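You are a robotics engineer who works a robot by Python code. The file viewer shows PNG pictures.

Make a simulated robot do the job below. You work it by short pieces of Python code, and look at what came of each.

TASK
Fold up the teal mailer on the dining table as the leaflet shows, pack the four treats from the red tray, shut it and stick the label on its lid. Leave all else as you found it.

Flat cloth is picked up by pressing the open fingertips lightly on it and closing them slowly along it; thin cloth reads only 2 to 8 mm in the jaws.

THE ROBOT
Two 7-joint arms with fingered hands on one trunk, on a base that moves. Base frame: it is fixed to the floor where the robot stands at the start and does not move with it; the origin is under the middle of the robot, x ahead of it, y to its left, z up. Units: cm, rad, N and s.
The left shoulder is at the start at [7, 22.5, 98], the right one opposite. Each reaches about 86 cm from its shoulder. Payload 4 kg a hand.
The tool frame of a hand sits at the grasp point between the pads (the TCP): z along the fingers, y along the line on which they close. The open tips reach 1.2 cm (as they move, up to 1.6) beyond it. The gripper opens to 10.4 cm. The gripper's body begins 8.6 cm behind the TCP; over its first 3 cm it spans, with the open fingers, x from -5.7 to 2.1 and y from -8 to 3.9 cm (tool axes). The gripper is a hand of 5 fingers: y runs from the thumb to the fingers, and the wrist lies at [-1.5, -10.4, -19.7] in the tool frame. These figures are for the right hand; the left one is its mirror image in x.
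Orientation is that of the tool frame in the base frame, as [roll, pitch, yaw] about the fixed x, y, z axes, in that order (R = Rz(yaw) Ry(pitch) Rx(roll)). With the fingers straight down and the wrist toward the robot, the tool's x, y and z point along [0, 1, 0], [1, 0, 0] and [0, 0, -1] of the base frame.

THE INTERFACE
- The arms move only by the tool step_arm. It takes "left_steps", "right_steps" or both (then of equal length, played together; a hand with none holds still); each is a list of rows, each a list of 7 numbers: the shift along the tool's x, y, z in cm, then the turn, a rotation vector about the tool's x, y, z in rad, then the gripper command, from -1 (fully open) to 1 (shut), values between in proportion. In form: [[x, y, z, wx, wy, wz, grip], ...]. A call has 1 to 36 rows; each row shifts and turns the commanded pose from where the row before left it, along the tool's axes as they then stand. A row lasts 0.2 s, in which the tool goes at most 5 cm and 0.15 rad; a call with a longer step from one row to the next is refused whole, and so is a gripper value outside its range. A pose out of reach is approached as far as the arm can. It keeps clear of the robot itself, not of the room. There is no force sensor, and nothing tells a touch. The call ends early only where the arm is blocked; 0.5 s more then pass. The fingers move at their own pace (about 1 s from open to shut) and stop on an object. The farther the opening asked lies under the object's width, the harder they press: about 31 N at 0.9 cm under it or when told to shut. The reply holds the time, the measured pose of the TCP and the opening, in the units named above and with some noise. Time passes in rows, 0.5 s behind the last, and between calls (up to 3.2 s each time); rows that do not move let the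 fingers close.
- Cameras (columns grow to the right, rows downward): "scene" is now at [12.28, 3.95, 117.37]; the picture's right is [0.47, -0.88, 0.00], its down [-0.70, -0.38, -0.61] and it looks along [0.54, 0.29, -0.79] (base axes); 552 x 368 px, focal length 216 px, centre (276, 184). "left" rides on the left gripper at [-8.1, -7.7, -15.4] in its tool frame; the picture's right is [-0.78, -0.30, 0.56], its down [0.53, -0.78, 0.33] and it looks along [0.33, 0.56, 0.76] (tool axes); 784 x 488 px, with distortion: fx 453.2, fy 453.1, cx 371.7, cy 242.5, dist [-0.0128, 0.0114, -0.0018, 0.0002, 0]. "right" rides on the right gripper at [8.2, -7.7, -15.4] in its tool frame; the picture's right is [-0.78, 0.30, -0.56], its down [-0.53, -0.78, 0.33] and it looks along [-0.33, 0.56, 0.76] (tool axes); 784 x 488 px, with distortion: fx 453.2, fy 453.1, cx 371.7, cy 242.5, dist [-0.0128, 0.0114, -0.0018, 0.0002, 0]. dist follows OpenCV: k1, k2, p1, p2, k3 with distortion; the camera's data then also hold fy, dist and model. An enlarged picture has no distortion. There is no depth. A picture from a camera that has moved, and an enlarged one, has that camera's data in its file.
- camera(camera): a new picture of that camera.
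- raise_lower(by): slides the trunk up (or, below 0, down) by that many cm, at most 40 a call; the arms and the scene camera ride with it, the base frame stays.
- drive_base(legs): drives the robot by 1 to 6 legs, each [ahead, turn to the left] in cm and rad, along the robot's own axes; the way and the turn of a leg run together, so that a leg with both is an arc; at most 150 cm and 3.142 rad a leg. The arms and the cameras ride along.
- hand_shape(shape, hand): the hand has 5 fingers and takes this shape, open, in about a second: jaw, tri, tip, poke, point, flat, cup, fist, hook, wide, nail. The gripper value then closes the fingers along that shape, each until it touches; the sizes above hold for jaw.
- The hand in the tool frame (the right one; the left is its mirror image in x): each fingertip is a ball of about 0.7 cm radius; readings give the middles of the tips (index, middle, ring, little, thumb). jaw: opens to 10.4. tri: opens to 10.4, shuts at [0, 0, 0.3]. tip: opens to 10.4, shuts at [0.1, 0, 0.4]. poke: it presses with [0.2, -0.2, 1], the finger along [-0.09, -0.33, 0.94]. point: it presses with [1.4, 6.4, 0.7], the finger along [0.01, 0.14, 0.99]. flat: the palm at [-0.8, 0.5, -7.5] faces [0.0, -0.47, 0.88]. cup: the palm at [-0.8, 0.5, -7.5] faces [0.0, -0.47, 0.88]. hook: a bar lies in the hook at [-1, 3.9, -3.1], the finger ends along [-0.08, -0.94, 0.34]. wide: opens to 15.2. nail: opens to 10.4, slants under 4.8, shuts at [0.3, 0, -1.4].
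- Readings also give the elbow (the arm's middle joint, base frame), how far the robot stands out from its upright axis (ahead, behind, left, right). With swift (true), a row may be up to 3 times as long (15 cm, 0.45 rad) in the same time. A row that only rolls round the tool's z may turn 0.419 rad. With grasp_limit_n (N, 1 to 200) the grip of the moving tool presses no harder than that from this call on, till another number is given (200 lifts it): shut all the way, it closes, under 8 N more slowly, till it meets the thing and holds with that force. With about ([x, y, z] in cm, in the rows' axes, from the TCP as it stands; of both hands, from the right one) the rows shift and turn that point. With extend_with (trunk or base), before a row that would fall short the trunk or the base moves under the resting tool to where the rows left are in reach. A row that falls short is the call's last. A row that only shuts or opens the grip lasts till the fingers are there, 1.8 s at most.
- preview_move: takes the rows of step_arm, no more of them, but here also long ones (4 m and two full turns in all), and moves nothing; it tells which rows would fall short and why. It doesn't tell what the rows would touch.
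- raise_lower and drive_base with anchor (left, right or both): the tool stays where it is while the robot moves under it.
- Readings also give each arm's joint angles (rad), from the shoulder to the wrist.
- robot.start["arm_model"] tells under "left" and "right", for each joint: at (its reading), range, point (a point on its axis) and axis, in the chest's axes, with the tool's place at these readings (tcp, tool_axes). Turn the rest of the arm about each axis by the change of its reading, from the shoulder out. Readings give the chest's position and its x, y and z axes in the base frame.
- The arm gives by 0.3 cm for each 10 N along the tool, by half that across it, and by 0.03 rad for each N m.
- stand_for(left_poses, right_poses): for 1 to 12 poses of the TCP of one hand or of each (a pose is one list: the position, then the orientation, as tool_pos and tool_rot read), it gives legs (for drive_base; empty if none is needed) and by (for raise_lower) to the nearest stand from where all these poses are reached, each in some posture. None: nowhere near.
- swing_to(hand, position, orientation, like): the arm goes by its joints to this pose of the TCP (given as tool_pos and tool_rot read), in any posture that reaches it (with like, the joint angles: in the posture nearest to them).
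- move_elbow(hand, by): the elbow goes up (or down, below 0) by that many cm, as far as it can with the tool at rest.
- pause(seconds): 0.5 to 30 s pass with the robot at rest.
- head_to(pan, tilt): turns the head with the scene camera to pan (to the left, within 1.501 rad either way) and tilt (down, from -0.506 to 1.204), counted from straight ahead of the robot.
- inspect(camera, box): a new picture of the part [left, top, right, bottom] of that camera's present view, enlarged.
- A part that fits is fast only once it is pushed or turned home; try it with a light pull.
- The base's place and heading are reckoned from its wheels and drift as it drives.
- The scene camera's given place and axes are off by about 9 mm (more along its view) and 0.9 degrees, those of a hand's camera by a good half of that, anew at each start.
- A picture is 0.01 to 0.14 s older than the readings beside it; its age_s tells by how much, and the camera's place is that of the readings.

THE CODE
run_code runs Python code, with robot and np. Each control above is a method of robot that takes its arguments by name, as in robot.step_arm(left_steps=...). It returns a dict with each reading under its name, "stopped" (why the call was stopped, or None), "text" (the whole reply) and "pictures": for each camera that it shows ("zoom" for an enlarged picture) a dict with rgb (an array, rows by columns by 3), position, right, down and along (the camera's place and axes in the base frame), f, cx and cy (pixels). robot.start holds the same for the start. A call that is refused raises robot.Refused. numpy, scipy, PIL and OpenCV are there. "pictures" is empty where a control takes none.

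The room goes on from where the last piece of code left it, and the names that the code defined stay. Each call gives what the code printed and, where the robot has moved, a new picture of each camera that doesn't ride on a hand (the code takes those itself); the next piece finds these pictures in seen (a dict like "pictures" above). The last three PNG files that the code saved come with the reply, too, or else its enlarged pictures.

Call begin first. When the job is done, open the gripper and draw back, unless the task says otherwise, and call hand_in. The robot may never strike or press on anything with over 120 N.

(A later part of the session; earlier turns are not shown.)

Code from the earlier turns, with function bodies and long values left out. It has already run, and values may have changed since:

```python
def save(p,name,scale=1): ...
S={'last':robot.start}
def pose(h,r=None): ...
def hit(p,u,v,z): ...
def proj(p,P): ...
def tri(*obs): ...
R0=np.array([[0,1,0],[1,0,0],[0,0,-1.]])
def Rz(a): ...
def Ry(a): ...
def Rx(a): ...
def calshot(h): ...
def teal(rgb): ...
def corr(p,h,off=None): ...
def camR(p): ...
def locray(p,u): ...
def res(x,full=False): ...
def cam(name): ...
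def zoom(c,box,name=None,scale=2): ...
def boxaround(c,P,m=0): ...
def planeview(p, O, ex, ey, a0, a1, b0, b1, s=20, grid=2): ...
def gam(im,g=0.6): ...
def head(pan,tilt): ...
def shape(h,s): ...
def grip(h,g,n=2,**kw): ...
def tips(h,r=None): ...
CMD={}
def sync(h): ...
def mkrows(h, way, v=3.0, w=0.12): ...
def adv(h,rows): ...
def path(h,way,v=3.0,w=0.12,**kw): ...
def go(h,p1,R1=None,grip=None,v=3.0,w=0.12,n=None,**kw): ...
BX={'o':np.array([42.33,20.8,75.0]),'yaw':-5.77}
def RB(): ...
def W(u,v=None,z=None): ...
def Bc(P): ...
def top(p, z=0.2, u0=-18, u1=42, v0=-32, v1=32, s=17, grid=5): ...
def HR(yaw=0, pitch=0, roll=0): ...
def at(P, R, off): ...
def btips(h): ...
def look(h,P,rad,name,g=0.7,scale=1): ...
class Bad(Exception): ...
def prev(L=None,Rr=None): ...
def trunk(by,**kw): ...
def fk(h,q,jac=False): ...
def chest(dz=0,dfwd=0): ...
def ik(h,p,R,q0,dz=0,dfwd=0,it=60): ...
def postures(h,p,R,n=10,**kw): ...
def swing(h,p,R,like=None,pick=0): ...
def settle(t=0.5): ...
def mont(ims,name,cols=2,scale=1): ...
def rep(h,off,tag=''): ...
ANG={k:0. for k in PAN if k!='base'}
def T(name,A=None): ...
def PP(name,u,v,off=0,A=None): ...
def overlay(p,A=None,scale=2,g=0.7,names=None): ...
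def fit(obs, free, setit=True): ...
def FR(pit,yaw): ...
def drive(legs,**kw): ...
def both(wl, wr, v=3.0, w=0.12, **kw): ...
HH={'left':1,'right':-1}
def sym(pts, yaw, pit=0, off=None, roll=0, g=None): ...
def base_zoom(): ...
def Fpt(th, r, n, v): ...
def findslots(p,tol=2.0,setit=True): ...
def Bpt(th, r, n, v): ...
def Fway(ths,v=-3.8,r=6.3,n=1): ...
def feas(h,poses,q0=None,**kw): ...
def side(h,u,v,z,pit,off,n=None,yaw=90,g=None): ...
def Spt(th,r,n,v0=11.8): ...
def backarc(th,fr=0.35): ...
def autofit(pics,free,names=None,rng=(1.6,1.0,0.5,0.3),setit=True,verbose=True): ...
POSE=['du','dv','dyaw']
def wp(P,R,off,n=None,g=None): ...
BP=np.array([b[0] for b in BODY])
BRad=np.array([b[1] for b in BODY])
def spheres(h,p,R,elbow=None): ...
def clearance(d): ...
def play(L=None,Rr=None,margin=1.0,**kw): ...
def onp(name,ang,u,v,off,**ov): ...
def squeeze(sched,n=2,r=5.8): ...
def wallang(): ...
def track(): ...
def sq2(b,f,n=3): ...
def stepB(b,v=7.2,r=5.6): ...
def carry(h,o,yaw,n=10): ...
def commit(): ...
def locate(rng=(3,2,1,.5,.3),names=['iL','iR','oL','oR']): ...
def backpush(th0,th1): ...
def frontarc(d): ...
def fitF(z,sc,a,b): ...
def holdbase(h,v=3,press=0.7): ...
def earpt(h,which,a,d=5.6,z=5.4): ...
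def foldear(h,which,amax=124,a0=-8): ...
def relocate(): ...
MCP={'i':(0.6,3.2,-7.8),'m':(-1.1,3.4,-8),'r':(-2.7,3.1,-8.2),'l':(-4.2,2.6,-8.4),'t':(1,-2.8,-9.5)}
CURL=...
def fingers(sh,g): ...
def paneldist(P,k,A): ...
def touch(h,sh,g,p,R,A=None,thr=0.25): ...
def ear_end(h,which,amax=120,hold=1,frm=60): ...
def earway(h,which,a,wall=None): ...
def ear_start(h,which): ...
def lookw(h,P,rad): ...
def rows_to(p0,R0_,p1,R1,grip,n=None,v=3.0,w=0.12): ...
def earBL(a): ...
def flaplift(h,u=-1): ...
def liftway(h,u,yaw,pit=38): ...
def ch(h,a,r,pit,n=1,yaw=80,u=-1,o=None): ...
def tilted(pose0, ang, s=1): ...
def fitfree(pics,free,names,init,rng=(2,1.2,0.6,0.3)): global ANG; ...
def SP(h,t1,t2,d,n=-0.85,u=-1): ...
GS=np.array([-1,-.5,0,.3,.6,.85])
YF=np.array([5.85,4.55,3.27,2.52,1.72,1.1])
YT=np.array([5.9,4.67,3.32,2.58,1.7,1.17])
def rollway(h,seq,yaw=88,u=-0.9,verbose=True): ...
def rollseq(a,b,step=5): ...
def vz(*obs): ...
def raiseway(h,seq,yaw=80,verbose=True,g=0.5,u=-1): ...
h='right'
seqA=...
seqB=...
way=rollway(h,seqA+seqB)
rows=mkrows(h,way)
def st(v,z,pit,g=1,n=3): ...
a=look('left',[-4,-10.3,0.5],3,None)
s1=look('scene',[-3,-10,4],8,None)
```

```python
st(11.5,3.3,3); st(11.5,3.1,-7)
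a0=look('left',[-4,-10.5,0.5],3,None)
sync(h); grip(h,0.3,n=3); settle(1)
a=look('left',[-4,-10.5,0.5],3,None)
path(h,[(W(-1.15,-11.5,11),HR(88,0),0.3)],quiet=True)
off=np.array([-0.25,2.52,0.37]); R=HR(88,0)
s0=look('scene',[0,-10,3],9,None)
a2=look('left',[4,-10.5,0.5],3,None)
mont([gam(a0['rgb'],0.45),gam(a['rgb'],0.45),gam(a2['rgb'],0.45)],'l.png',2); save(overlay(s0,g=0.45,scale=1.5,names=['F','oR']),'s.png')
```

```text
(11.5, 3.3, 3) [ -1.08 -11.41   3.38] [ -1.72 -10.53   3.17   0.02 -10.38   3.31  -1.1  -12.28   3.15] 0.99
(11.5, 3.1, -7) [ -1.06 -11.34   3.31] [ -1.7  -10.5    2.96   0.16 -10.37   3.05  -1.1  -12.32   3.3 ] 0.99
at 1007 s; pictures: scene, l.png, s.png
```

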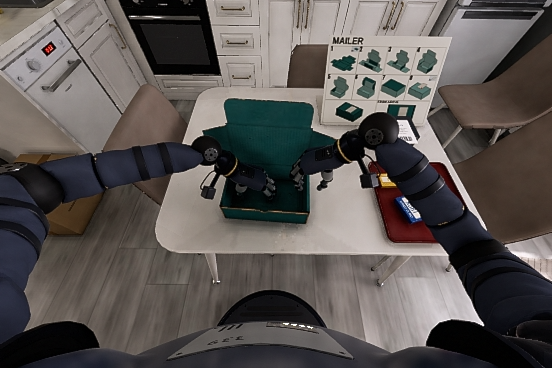

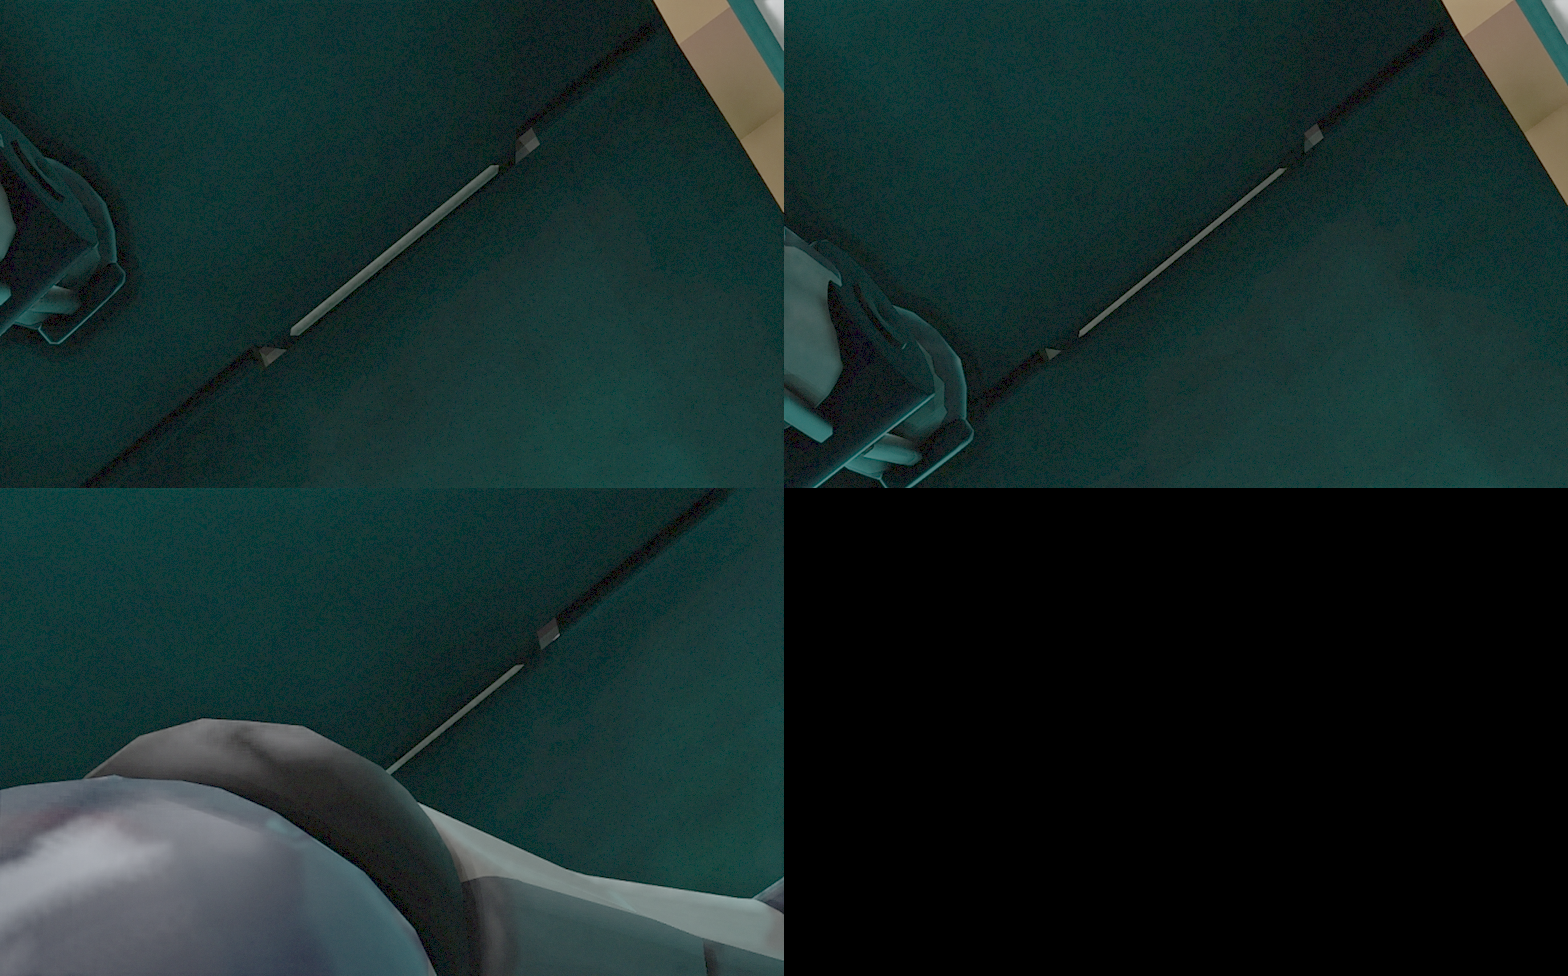

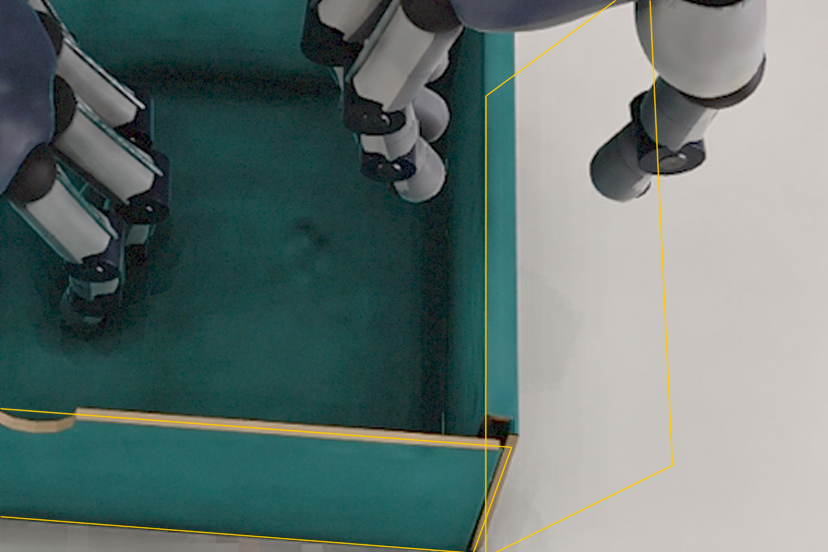

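```python
ANG.update(oR=90,sR=90,iR=90,eFR=90,eBR=90,eFL=90,eBL=90)
path(h,[(at([-0.8,-11.3,10],R,off),R),(at([-0.8,-11.3,8.45],R,off),R,None,4)],quiet=True); rep(h,off)
path(h,[(at([-0.8,-11.3,11],R,off),R),(W(-3,-21,17),HR(70,5))],quiet=True)
p,Rl=CMD['left']; path('left',[(p+[0,0,12],Rl),(W(-3,22,16),HR(-75,5))],quiet=True); settle()
z0=look('scene',[2,0,10],23,None); r_=cam('right'); l_=cam('left')
autofit([z0,r_,l_],POSE+['F'],['F','oR','oL'],rng=(1.0,.5,.3)); print(BX)
autofit([z0,r_,l_],['B','lid','tuck'],['B','lid','tuck','dL','dR'],rng=(2,1,.5,.3))
save(overlay(z0,scale=1.5,names=['F','B','oL','oR','lid','tuck','dL','dR']),'s.png')
t=lookw('scene',[36,-26,76],20); save(gam(t['rgb'],0.8),'t.png',1.8)
```

```text
cmd [ -0.8  -11.3    8.45] is [ -0.83 -11.07   8.74] tips [ -1.68 -11.04   8.77  -1.15 -16.31   8.8 ]
{'du': 0.07, 'dv': 0.26, 'dyaw': -0.34, 'F': 88.48} n 129 med 0.075
{'o': array([40.56, 22.58, 75.  ]), 'yaw': np.float64(-9.423873703627198)}
{'B': 88.06, 'lid': 1.74, 'tuck': -3.37} n 104 med 0.12
at 1014 s; pictures: scene, s.png, t.png
```

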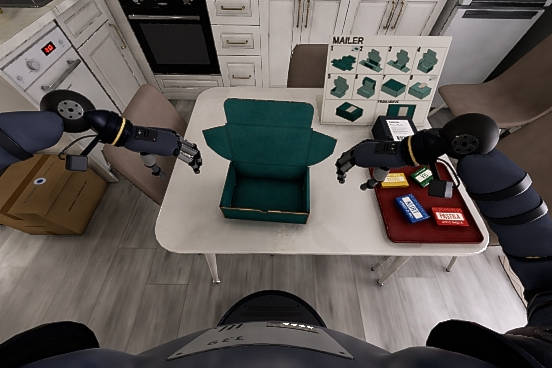

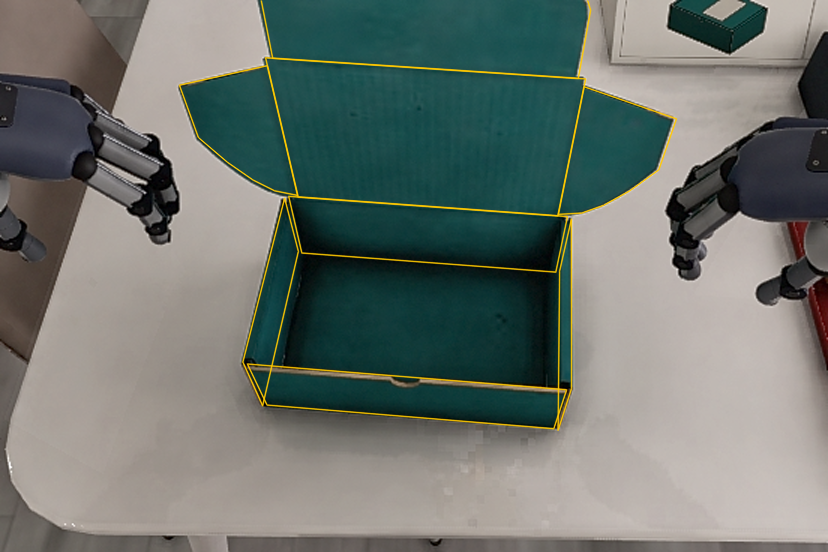

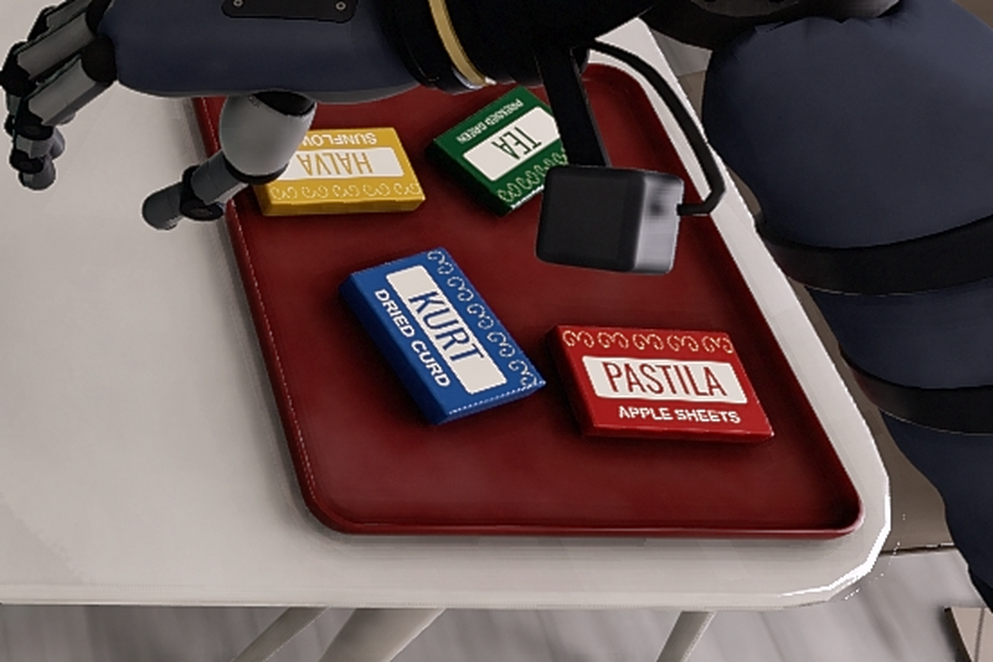

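```python
def HW(yaw,pitch=0,roll=0): return Rz(yaw)@Ry(-pitch)@Rx(roll)@R0
path('right',[(np.array([30,-12,96]),HW(30)),(np.array([33,-33,94]),HW(10))]); settle()
shape('right','tri'); grip('right',-0.45)
r_=cam('right'); save(gam(r_['rgb'],0.8),'r.png',1.6)
t=lookw('scene',[36,-26,76],17); save(gam(t['rgb'],0.8),'t.png',1.8)
print(r_['position'],r_['along'])
```

```text
r [  1.66 -56.1   18.99] err [ 0.01 -0.03 -0.01] rot [ 0.1  0.1 -0.1] w 3.53 t 1017.4
[ 23.76 -26.73 109.74] [ 0.6  -0.24 -0.77]
at 1020 s; pictures: scene, r.png, t.png
```

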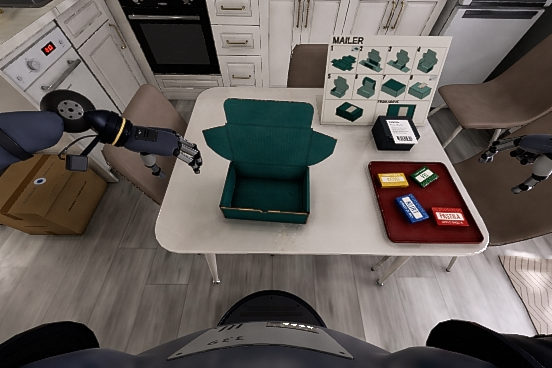

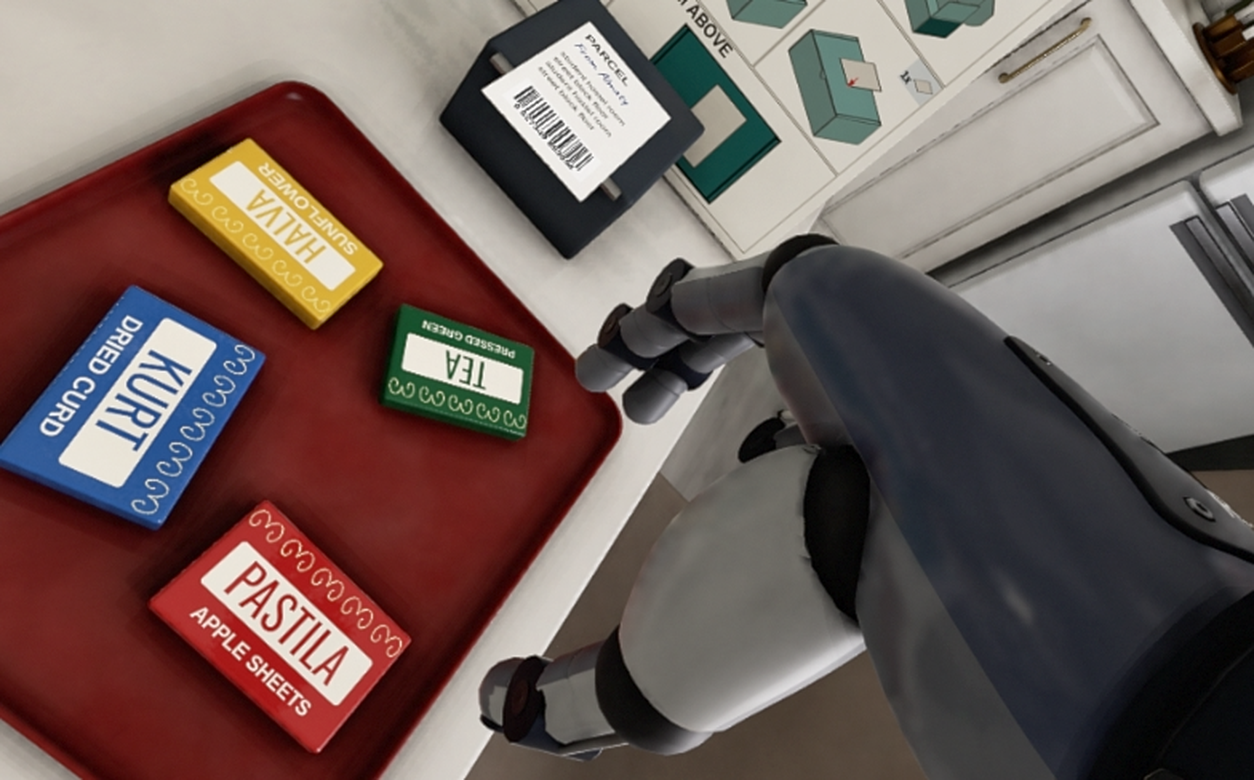

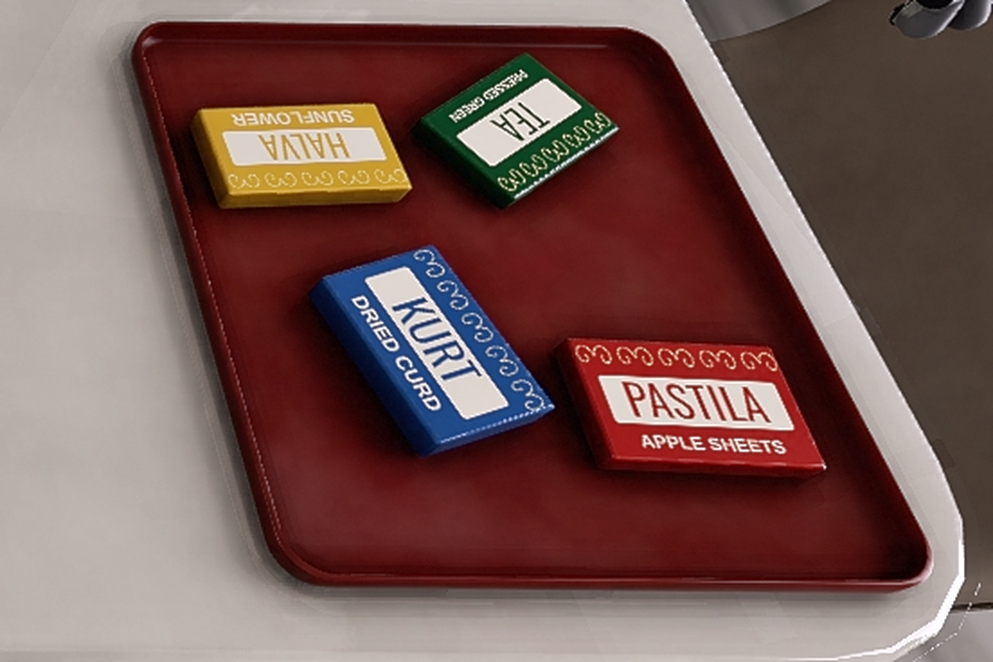

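```python
obs={'halva':[((200,108),(250,138)),((376,103),(383,264)),((412,189),(316,322)),((227,195),(170,187))],
'tea':[((420,119),(402,305)),((527,54),(534,336)),((620,126),(526,432)),((507,200),(382,400))],
'kurt':[((324,277),(133,285)),((434,245),(266,355)),((554,406),(156,527)),((437,444),(-6,458))],
'pastila':[((567,338),(266,500)),((775,346),(412,640)),((826,467),(316,753)),((611,457),(149,606))]}
TR={}
for k,ob in obs.items():
    P=[];e=[]
    for (a1,b1),(a2,b2) in ob:
        X,er=tri((t,(a1+.5)/1.8-.5,(b1+.5)/1.8-.5),(r_,(a2+.5)/1.6-.5,(b2+.5)/1.6-.5)); P.append(X); e.append(er[0])
    P=np.array(P); c=P.mean(0); e1=(P[1]-P[0]+P[2]-P[3])/2; e2=(P[3]-P[0]+P[2]-P[1])/2
    if np.linalg.norm(e1)<np.linalg.norm(e2): e1,e2=e2,e1
    ya=(np.degrees(np.arctan2(e1[1],e1[0]))+90)%180; yb=np.degrees(np.arctan2(e2[1],e2[0]))%180
    TR[k]=dict(c=c,L=np.linalg.norm(e1[:2]),Wd=np.linalg.norm(e2[:2]),yaw=ya)
    print(k,c,'L %.1f W %.1f'%(TR[k]['L'],TR[k]['Wd']),'short axis yaw %.1f %.1f'%(ya,yb),'z',P[:,2],np.round(e,2))
```

```text
halva [ 43.7  -19.01  76.86] L 8.7 W 4.9 short axis yaw 177.0 177.1 z [76.93 76.98 76.87 76.66] [0.02 0.03 0.07 0.  ]
tea [ 44.42 -30.06  76.85] L 7.4 W 5.3 short axis yaw 26.7 30.2 z [76.57 77.58 76.99 76.24] [0.05 0.28 0.05 0.09]
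kurt [ 33.17 -20.87  77.05] L 8.4 W 5.8 short axis yaw 102.6 102.5 z [77.12 77.11 77.05 76.91] [0.02 0.01 0.09 0.07]
pastila [ 29.66 -31.09  76.71] L 8.8 W 5.6 short axis yaw 172.5 173.1 z [76.66 76.98 76.74 76.47] [0.02 0.02 0.01 0.12]
at 1020 s; pictures: none, as the robot has not moved
```

```python
def gfor(gap): return float(np.interp(-(gap+1.44),-(YF+YT),GS))
TR['halva']['yaw']=-3; TR['pastila']['yaw']=-7.2; TR['tea']['yaw']=28.3; TR['kurt']['yaw']=102.5
for v in (3.7,-4.6):
    print(v,touch('right','tri',gfor(6.6),W(1.0,v,1.85),HR(90),thr=1.2))
def approach(k,z=76.85):
    T_=TR[k]; R=HW(T_['yaw']); p=np.r_[T_['c'][:2],z]-R@np.array([-0.12,0,0]); g=gfor(T_['Wd']+1.8)
    path('right',[(p+[0,0,9],R,g),(p+[0,0,2.5],R,g)],quiet=True); path('right',[(p,R,g,4)]); settle()
    a=lookw('right',T_['c'],6.5); save(gam(a['rgb'],0.8),'r.png'); print(tips('right')[[0,1,4]])
approach('pastila')
```

```text
3.7 ['base:mtip 0.5', 'base:itip 0.5', 'base:ttip 0.6', 'lid:wrist 0.6', 'tuck:wrist 0.9', 'table:mtip 0.8']
-4.6 ['base:mtip 0.5', 'base:itip 0.5', 'base:ttip 0.6', 'dR:wrist 0.7', 'table:mtip 0.8']
r [ -1.9  -54.55   1.75] err [ 0.07  0.07 -0.1 ] rot [-0.  0.  0.] w 7.35 t 1023.5
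[[ 34.29 -30.6   76.28]
 [ 34.06 -32.32  76.37]
 [ 25.37 -30.34  76.39]]
at 1024 s; pictures: scene, r.png
```

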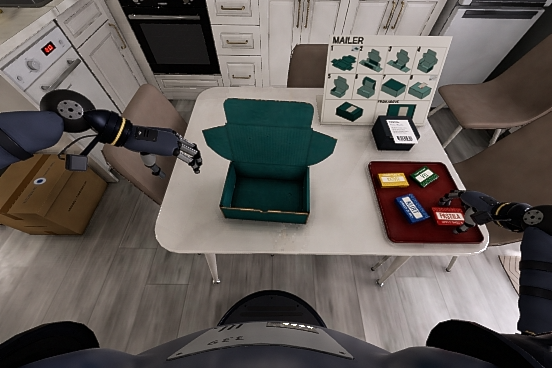

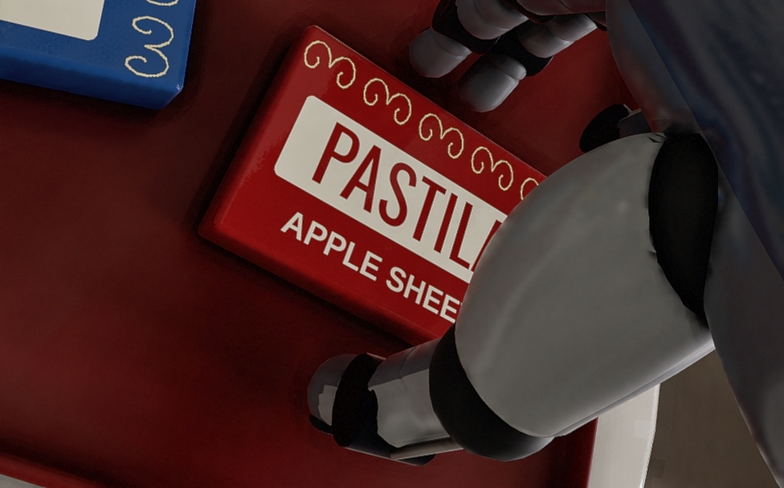

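```python
def pick(k):
    grip('right',1,n=4,grasp_limit_n=12); w0=S['last']['right_gripper_width']
    p,R=CMD['right']; path('right',[(p+[0,0,2],R,None,3),(p+[0,0,13],R)],quiet=True); settle()
    print('width',w0,S['last']['right_gripper_width']); p,R=pose('right')
    a=lookw('right',p,6.5); save(gam(a['rgb'],0.8),'r.png'); return a
a=pick('pastila')
```

```text
width 5.22 5.17
at 1028 s; pictures: scene, r.png
```

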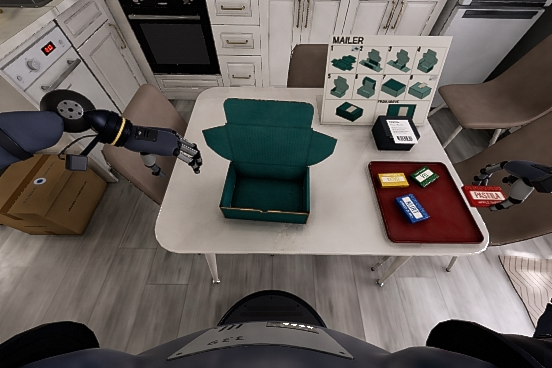

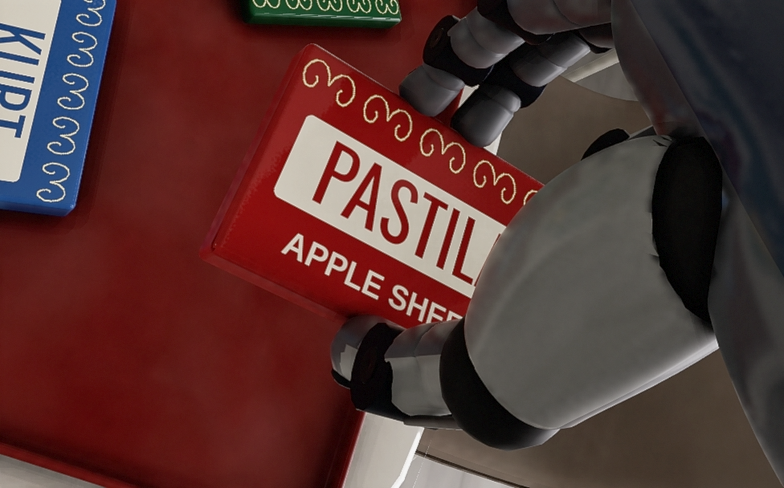

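```python
def place(k,u,v,zb,yaw=88):
    z=zb+1.45+0.1; R=HR(yaw)
    path('right',[(W(-2.5,-20,14.5),HR(70)),(W(-1,v,14),R),(W(u,v,11),R)],v=3.5,quiet=True)
    path('right',[(W(u,v,z+1.5),R),(W(u,v,z),R,None,3)],v=2.5); settle()
    a=look('right',[u,v,zb+1],7,None); save(gam(a['rgb'],0.6),'r.png')
def release(k):
    grip('right',gfor(TR[k]['Wd']+1.0),n=3); p,R=CMD['right']
    path('right',[(p+[0,0,2.5],R,None,3),(np.r_[p[:2],75+14]+RB()@np.array([-1.5,0,0]),R)],quiet=True)
    path('right',[(W(-2.5,-22,14.5),HR(70))],v=3.5,quiet=True)
place('pastila',0.6,3.7,0.28)
```

```text
r [0.55 3.55 1.84] err [-0.05 -0.15  0.01] rot [ 0.1 -0.  -0.3] w 5.09 t 1034.3
at 1035 s; pictures: scene, r.png
```

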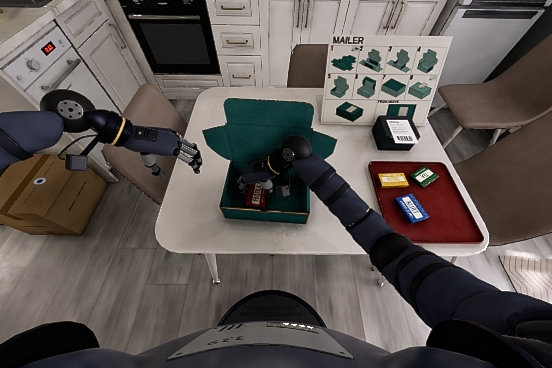

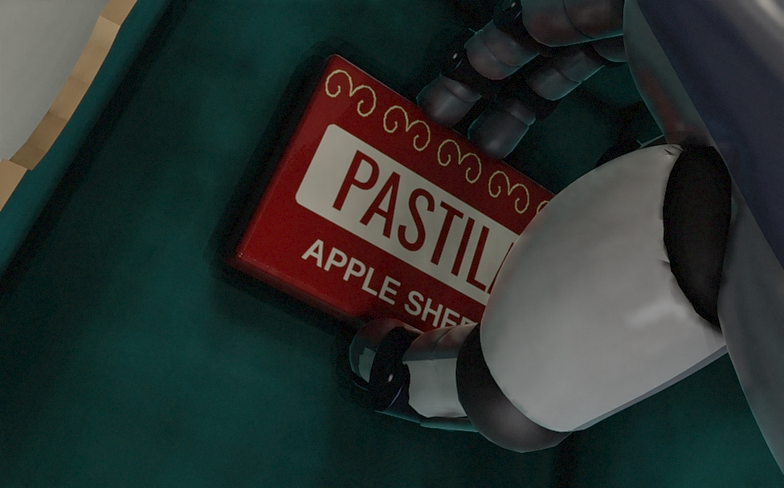

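```python
release('pastila')
z0=look('scene',[0,0,2],14,None); save(gam(z0['rgb']),'s.png',1.2)
approach('kurt')
```

```text
r [ -0.25 -44.23   1.67] err [ 0.04 -0.11 -0.18] rot [ 0.2 -0.1  0.1] w 7.76 t 1044.1
[[ 31.16 -16.81  76.31]
 [ 32.93 -16.38  76.24]
 [ 34.14 -25.52  76.36]]
at 1045 s; pictures: scene, s.png, r.png
```

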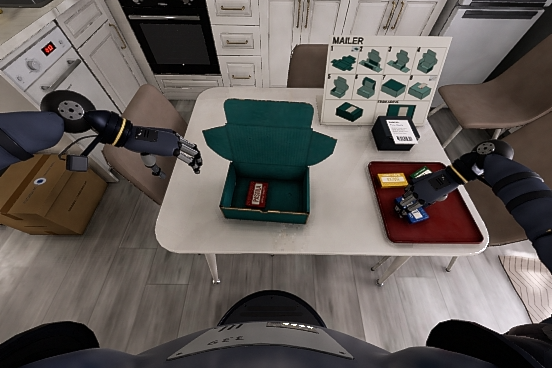

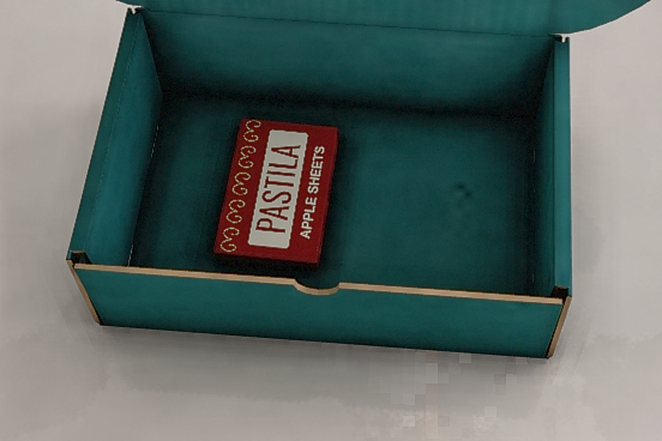

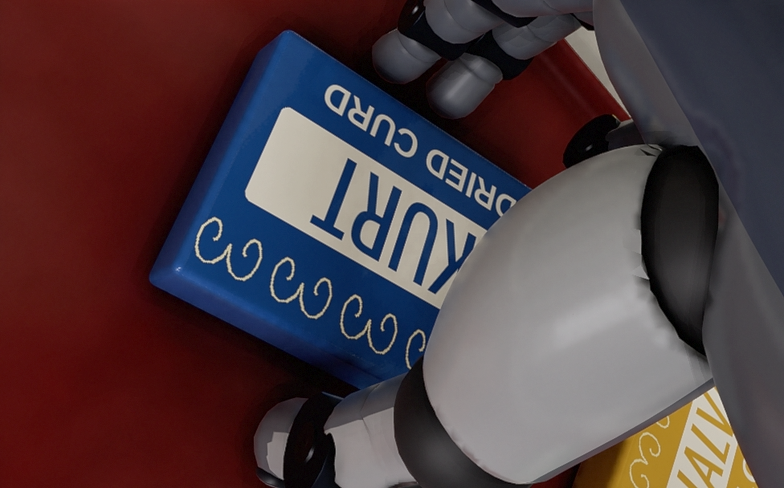

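```python
print([Bc(hit(z0,c/1.2,r/1.2,76.85))[:2].round(1).tolist() for c,r in [(240,119),(338,127),(320,261),(216,253)]])
a0=pick('kurt'); assert S['last']['right_gripper_width']>4
place('kurt',0.6,-4.7,0.28)
save(gam(a0['rgb'],0.8),'r0.png')
```

```text
[[5.0, 6.2], [4.9, 0.5], [-3.8, 0.5], [-3.8, 6.2]]
width 5.41 5.4
r [ 0.73 -4.76  1.64] err [ 0.13 -0.06 -0.19] rot [-0.1  0.2  0. ] w 5.35 t 1054.0
at 1055 s; pictures: scene, r.png, r0.png
```

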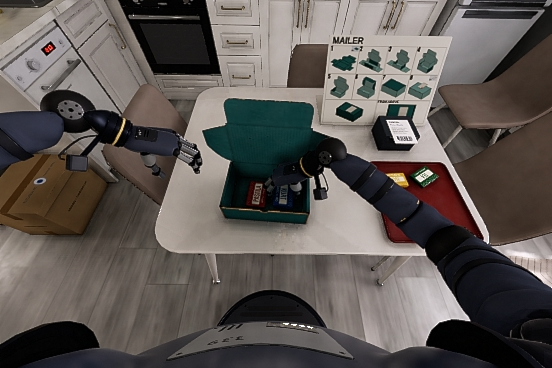

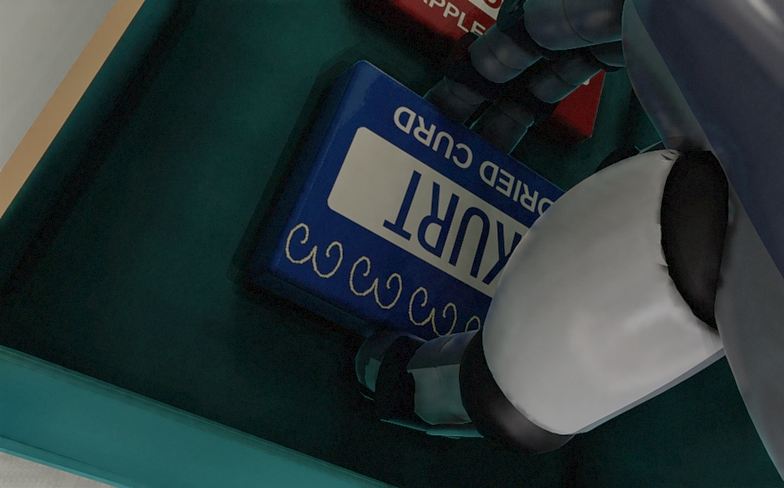

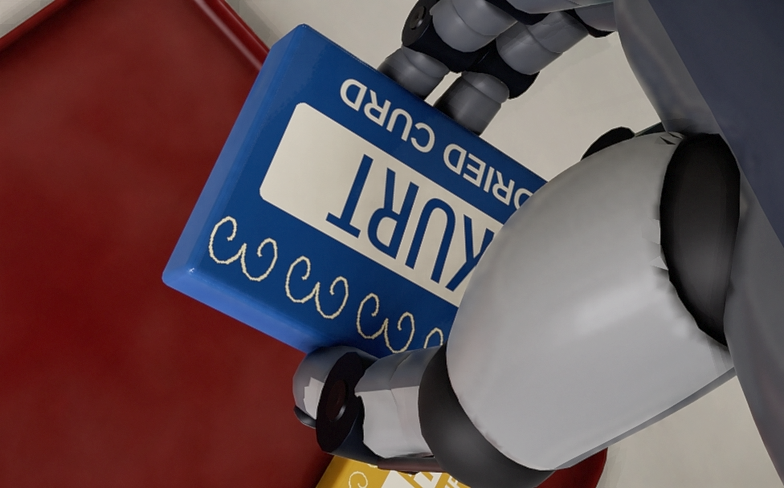

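```python
release('kurt')
z0=look('scene',[0,0,2],14,None); save(gam(z0['rgb']),'s.png',1.2)
approach('halva')
```

```text
r [ 10.01 -40.38   1.81] err [ 0.11  0.02 -0.04] rot [ 0.2  0.1 -0. ] w 6.79 t 1063.5
[[ 47.9  -18.19  76.36]
 [ 47.92 -20.01  76.39]
 [ 39.65 -18.66  76.43]]
at 1064 s; pictures: scene, s.png, r.png
```

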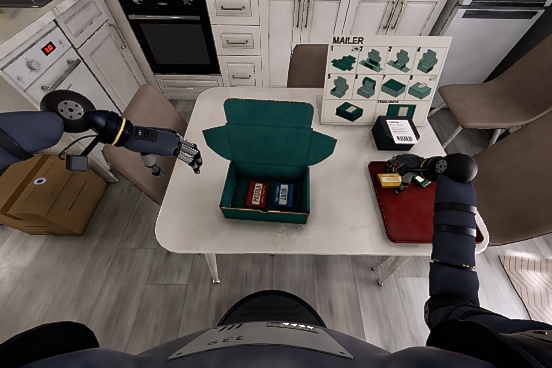

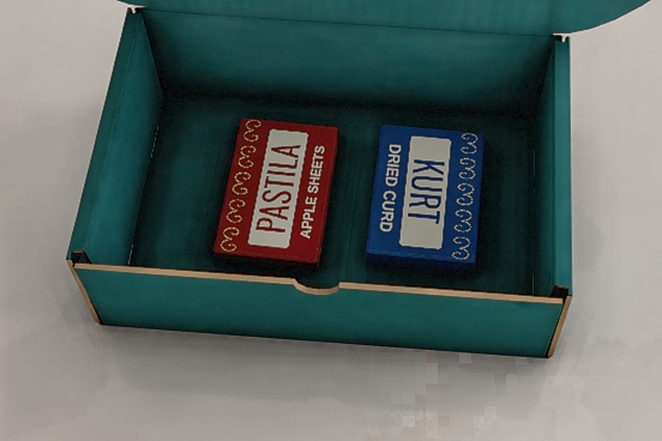

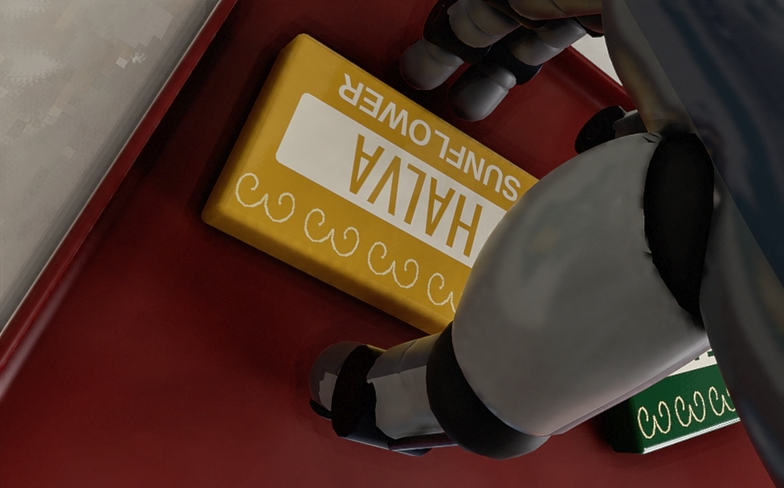

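```python
a0=pick('halva'); assert S['last']['right_gripper_width']>3.5
place('halva',0.6,3.45,1.9)
save(gam(a0['rgb'],0.8),'r0.png')
```

```text
width 4.35 4.34
r [0.63 3.38 3.49] err [ 0.03 -0.07  0.04] rot [-0.  0.  0.] w 4.36 t 1074.8
at 1075 s; pictures: scene, r.png, r0.png
```

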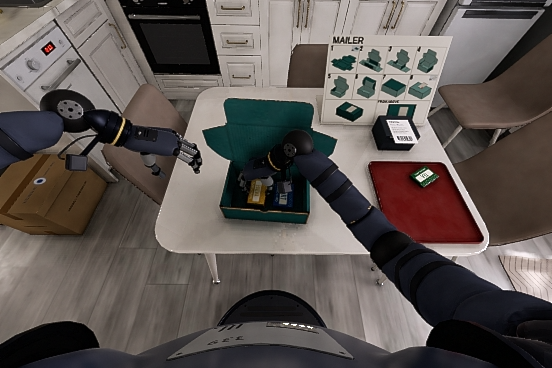

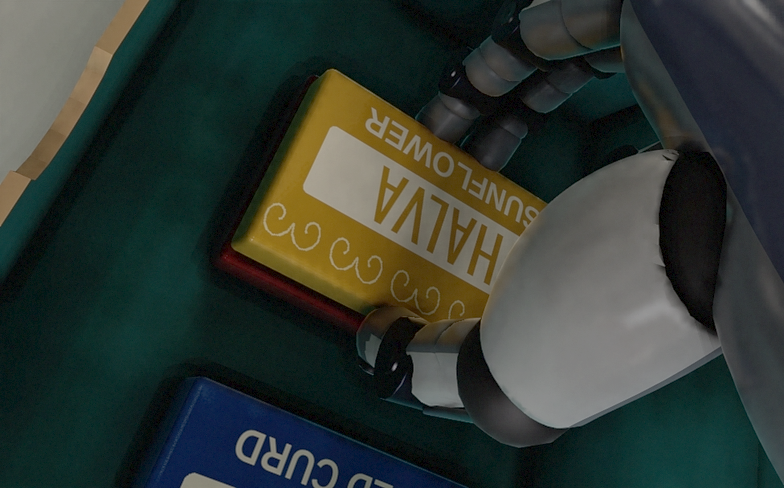

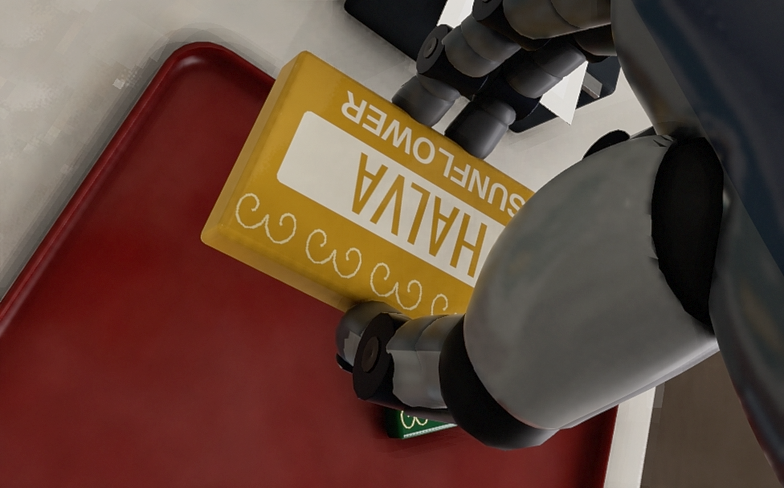

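```python
p,R=CMD['right']; go('right',p+[0,0,-0.12],n=2,quiet=True)
release('halva')
z0=look('scene',[0,0,2],14,None); save(gam(z0['rgb']),'s.png',1.2)
approach('tea')
```

```text
r [ 12.39 -51.17   1.75] err [ 0.03  0.03 -0.1 ] rot [-0.1 -0.1  0.1] w 7.22 t 1086.6
[[ 47.85 -27.09  76.38]
 [ 48.66 -28.69  76.4 ]
 [ 40.58 -32.02  76.42]]
at 1087 s; pictures: scene, s.png, r.png
```

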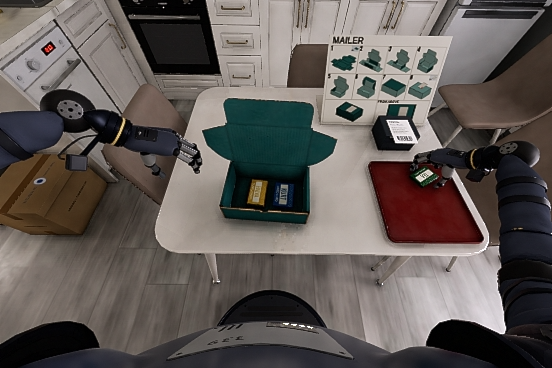

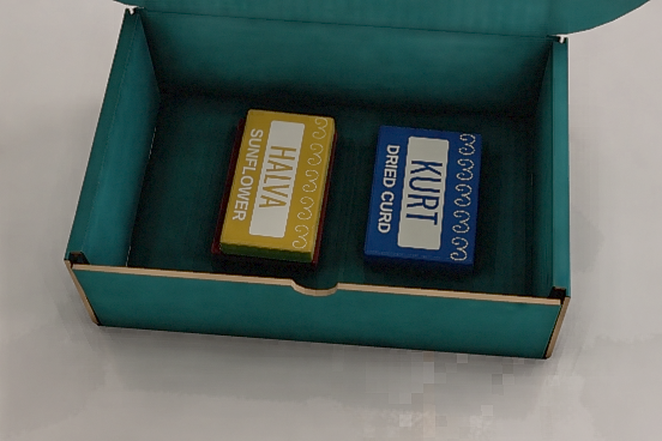

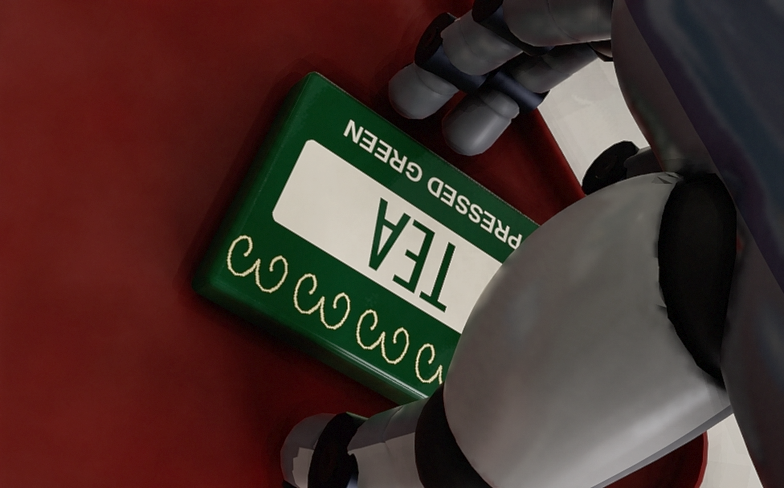

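```python
a0=pick('tea'); assert S['last']['right_gripper_width']>3.5
place('tea',0.7,-4.7,2.15)
save(gam(a0['rgb'],0.8),'r0.png')
```

```text
width 4.82 4.82
r [ 0.75 -4.57  3.75] err [0.05 0.13 0.05] rot [-0.1  0.2  0.2] w 4.81 t 1097.8
at 1098 s; pictures: scene, r.png, r0.png
```

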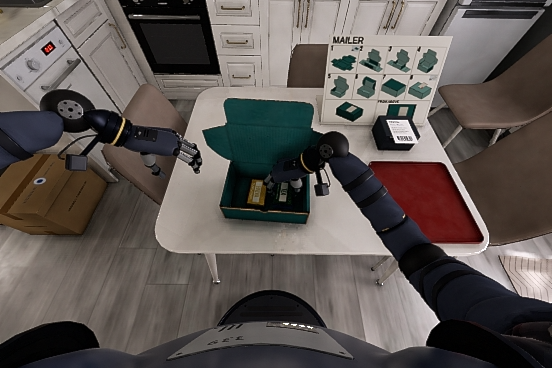

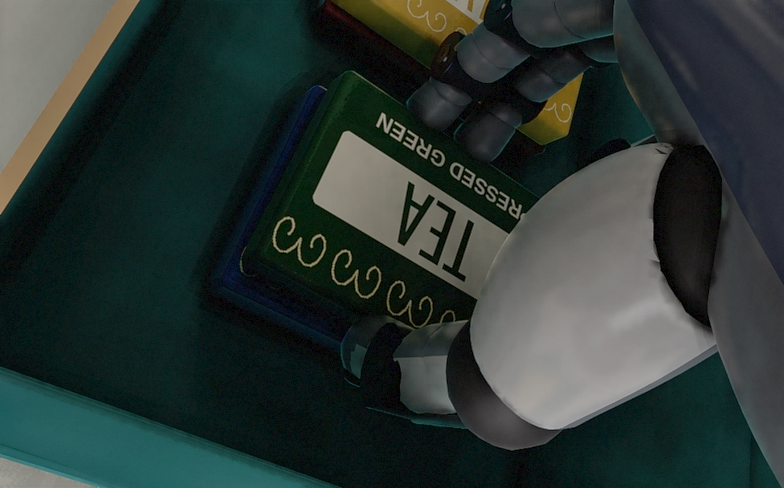

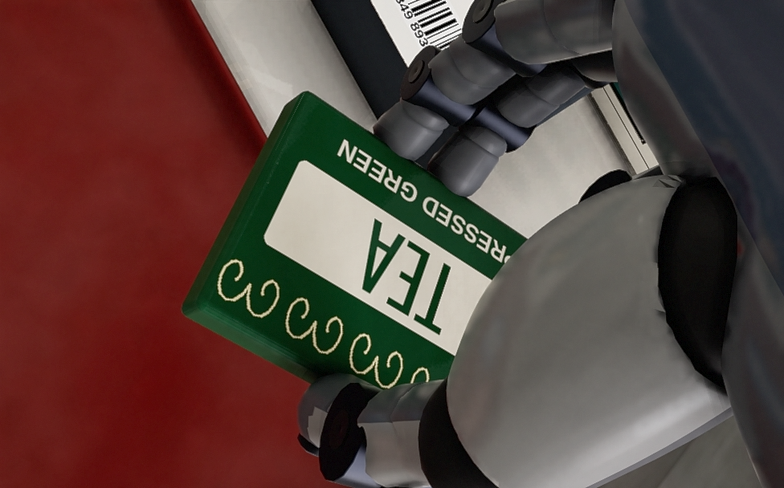

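```python
p,R=CMD['right']; go('right',p+[0,0,-0.15],n=2,quiet=True)
release('tea'); settle()
z0=look('scene',[2,0,12],23,None); r_=cam('right'); l_=cam('left')
autofit([z0,r_,l_],POSE+['F'],['F','oR','oL'],rng=(1.0,.5,.3)); print(BX)
autofit([z0,r_,l_],['B','lid','tuck','dL','dR'],['B','lid','tuck','dL','dR'],rng=(2,1,.5,.3))
save(overlay(z0,scale=1.5,names=['F','B','oL','oR','lid','tuck','dL','dR']),'s.png'); save(gam(r_['rgb']),'r.png'); save(gam(l_['rgb']),'l.png')
print(S['last'].keys())
print(BP,BRad,MCP,CURL)
```

```text
{'du': 0.0, 'dv': 0.02, 'dyaw': 0.01, 'F': 88.36} n 111 med 0.053
{'o': array([40.57, 22.6 , 75.  ]), 'yaw': np.float64(-9.417863491020258)}
{'B': 89.59, 'lid': -0.44, 'tuck': 0.81, 'dL': -0.28, 'dR': -4.35} n 118 med 0.063
dict_keys(['stopped', 'text', 'time_s', 'left_tool_pos', 'left_tool_rot', 'left_gripper_width', 'left_shape', 'left_fingertips', 'left_joint angles', 'left_elbow', 'right_tool_pos', 'right_tool_rot', 'right_gripper_width', 'right_shape', 'right_fingertips', 'right_joint angles', 'right_elbow', 'trunk travel left (down, up)', 'robot x, y, heading', 'stands out', 'chest position', 'chest axes', 'head pan, tilt', 'pictures'])
[[ -3.3   2.8  -8. ]
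 [ -3.3   1.   -9.2]
 [ -3.3  -1.5 -10.4]
 [ -3.3  -4.  -11.6]
 [ -1.5   2.8  -8. ]
 [ -1.5   1.   -9.2]
 [ -1.5  -1.5 -10.4]
 [ -1.5  -4.  -11.6]
 [  0.3   2.8  -8. ]
 [  0.3   1.   -9.2]
 [  0.3  -1.5 -10.4]
 [  0.3  -4.  -11.6]
 [  1.   -2.8  -9. ]
 [ -1.5  -6.3 -14.3]
 [ -1.5 -10.4 -19.7]
 [  8.8  -8.7 -16.7]
 [  4.5  -7.5 -15.5]] [1.6 1.6 1.6 1.6 1.6 1.6 1.6 1.6 1.6 1.6 1.6 1.6 1.5 4.2 4.8 3.  1.5] {'i': (0.6, 3.2, -7.8), 'm': (-1.1, 3.4, -8), 'r': (-2.7, 3.1, -8.2), 'l': (-4.2, 2.6, -8.4), 't': (1, -2.8, -9.5)} {'m': [(-1.0, 3.3, -3.1), (-0.85, 0.4, -3.1), (-0.8, -0.35, -4.7)], 'r': [(-2.6, 2.9, -3.7), (-2.55, 0.1, -3.8), (-2.5, -0.7, -5.5)], 'l': [(-3.95, 2.2, -4.7), (-3.7, -0.1, -4.7), (-3.6, -0.8, -6.1)]}
at 1104 s; pictures: scene, s.png, r.png, l.png
```

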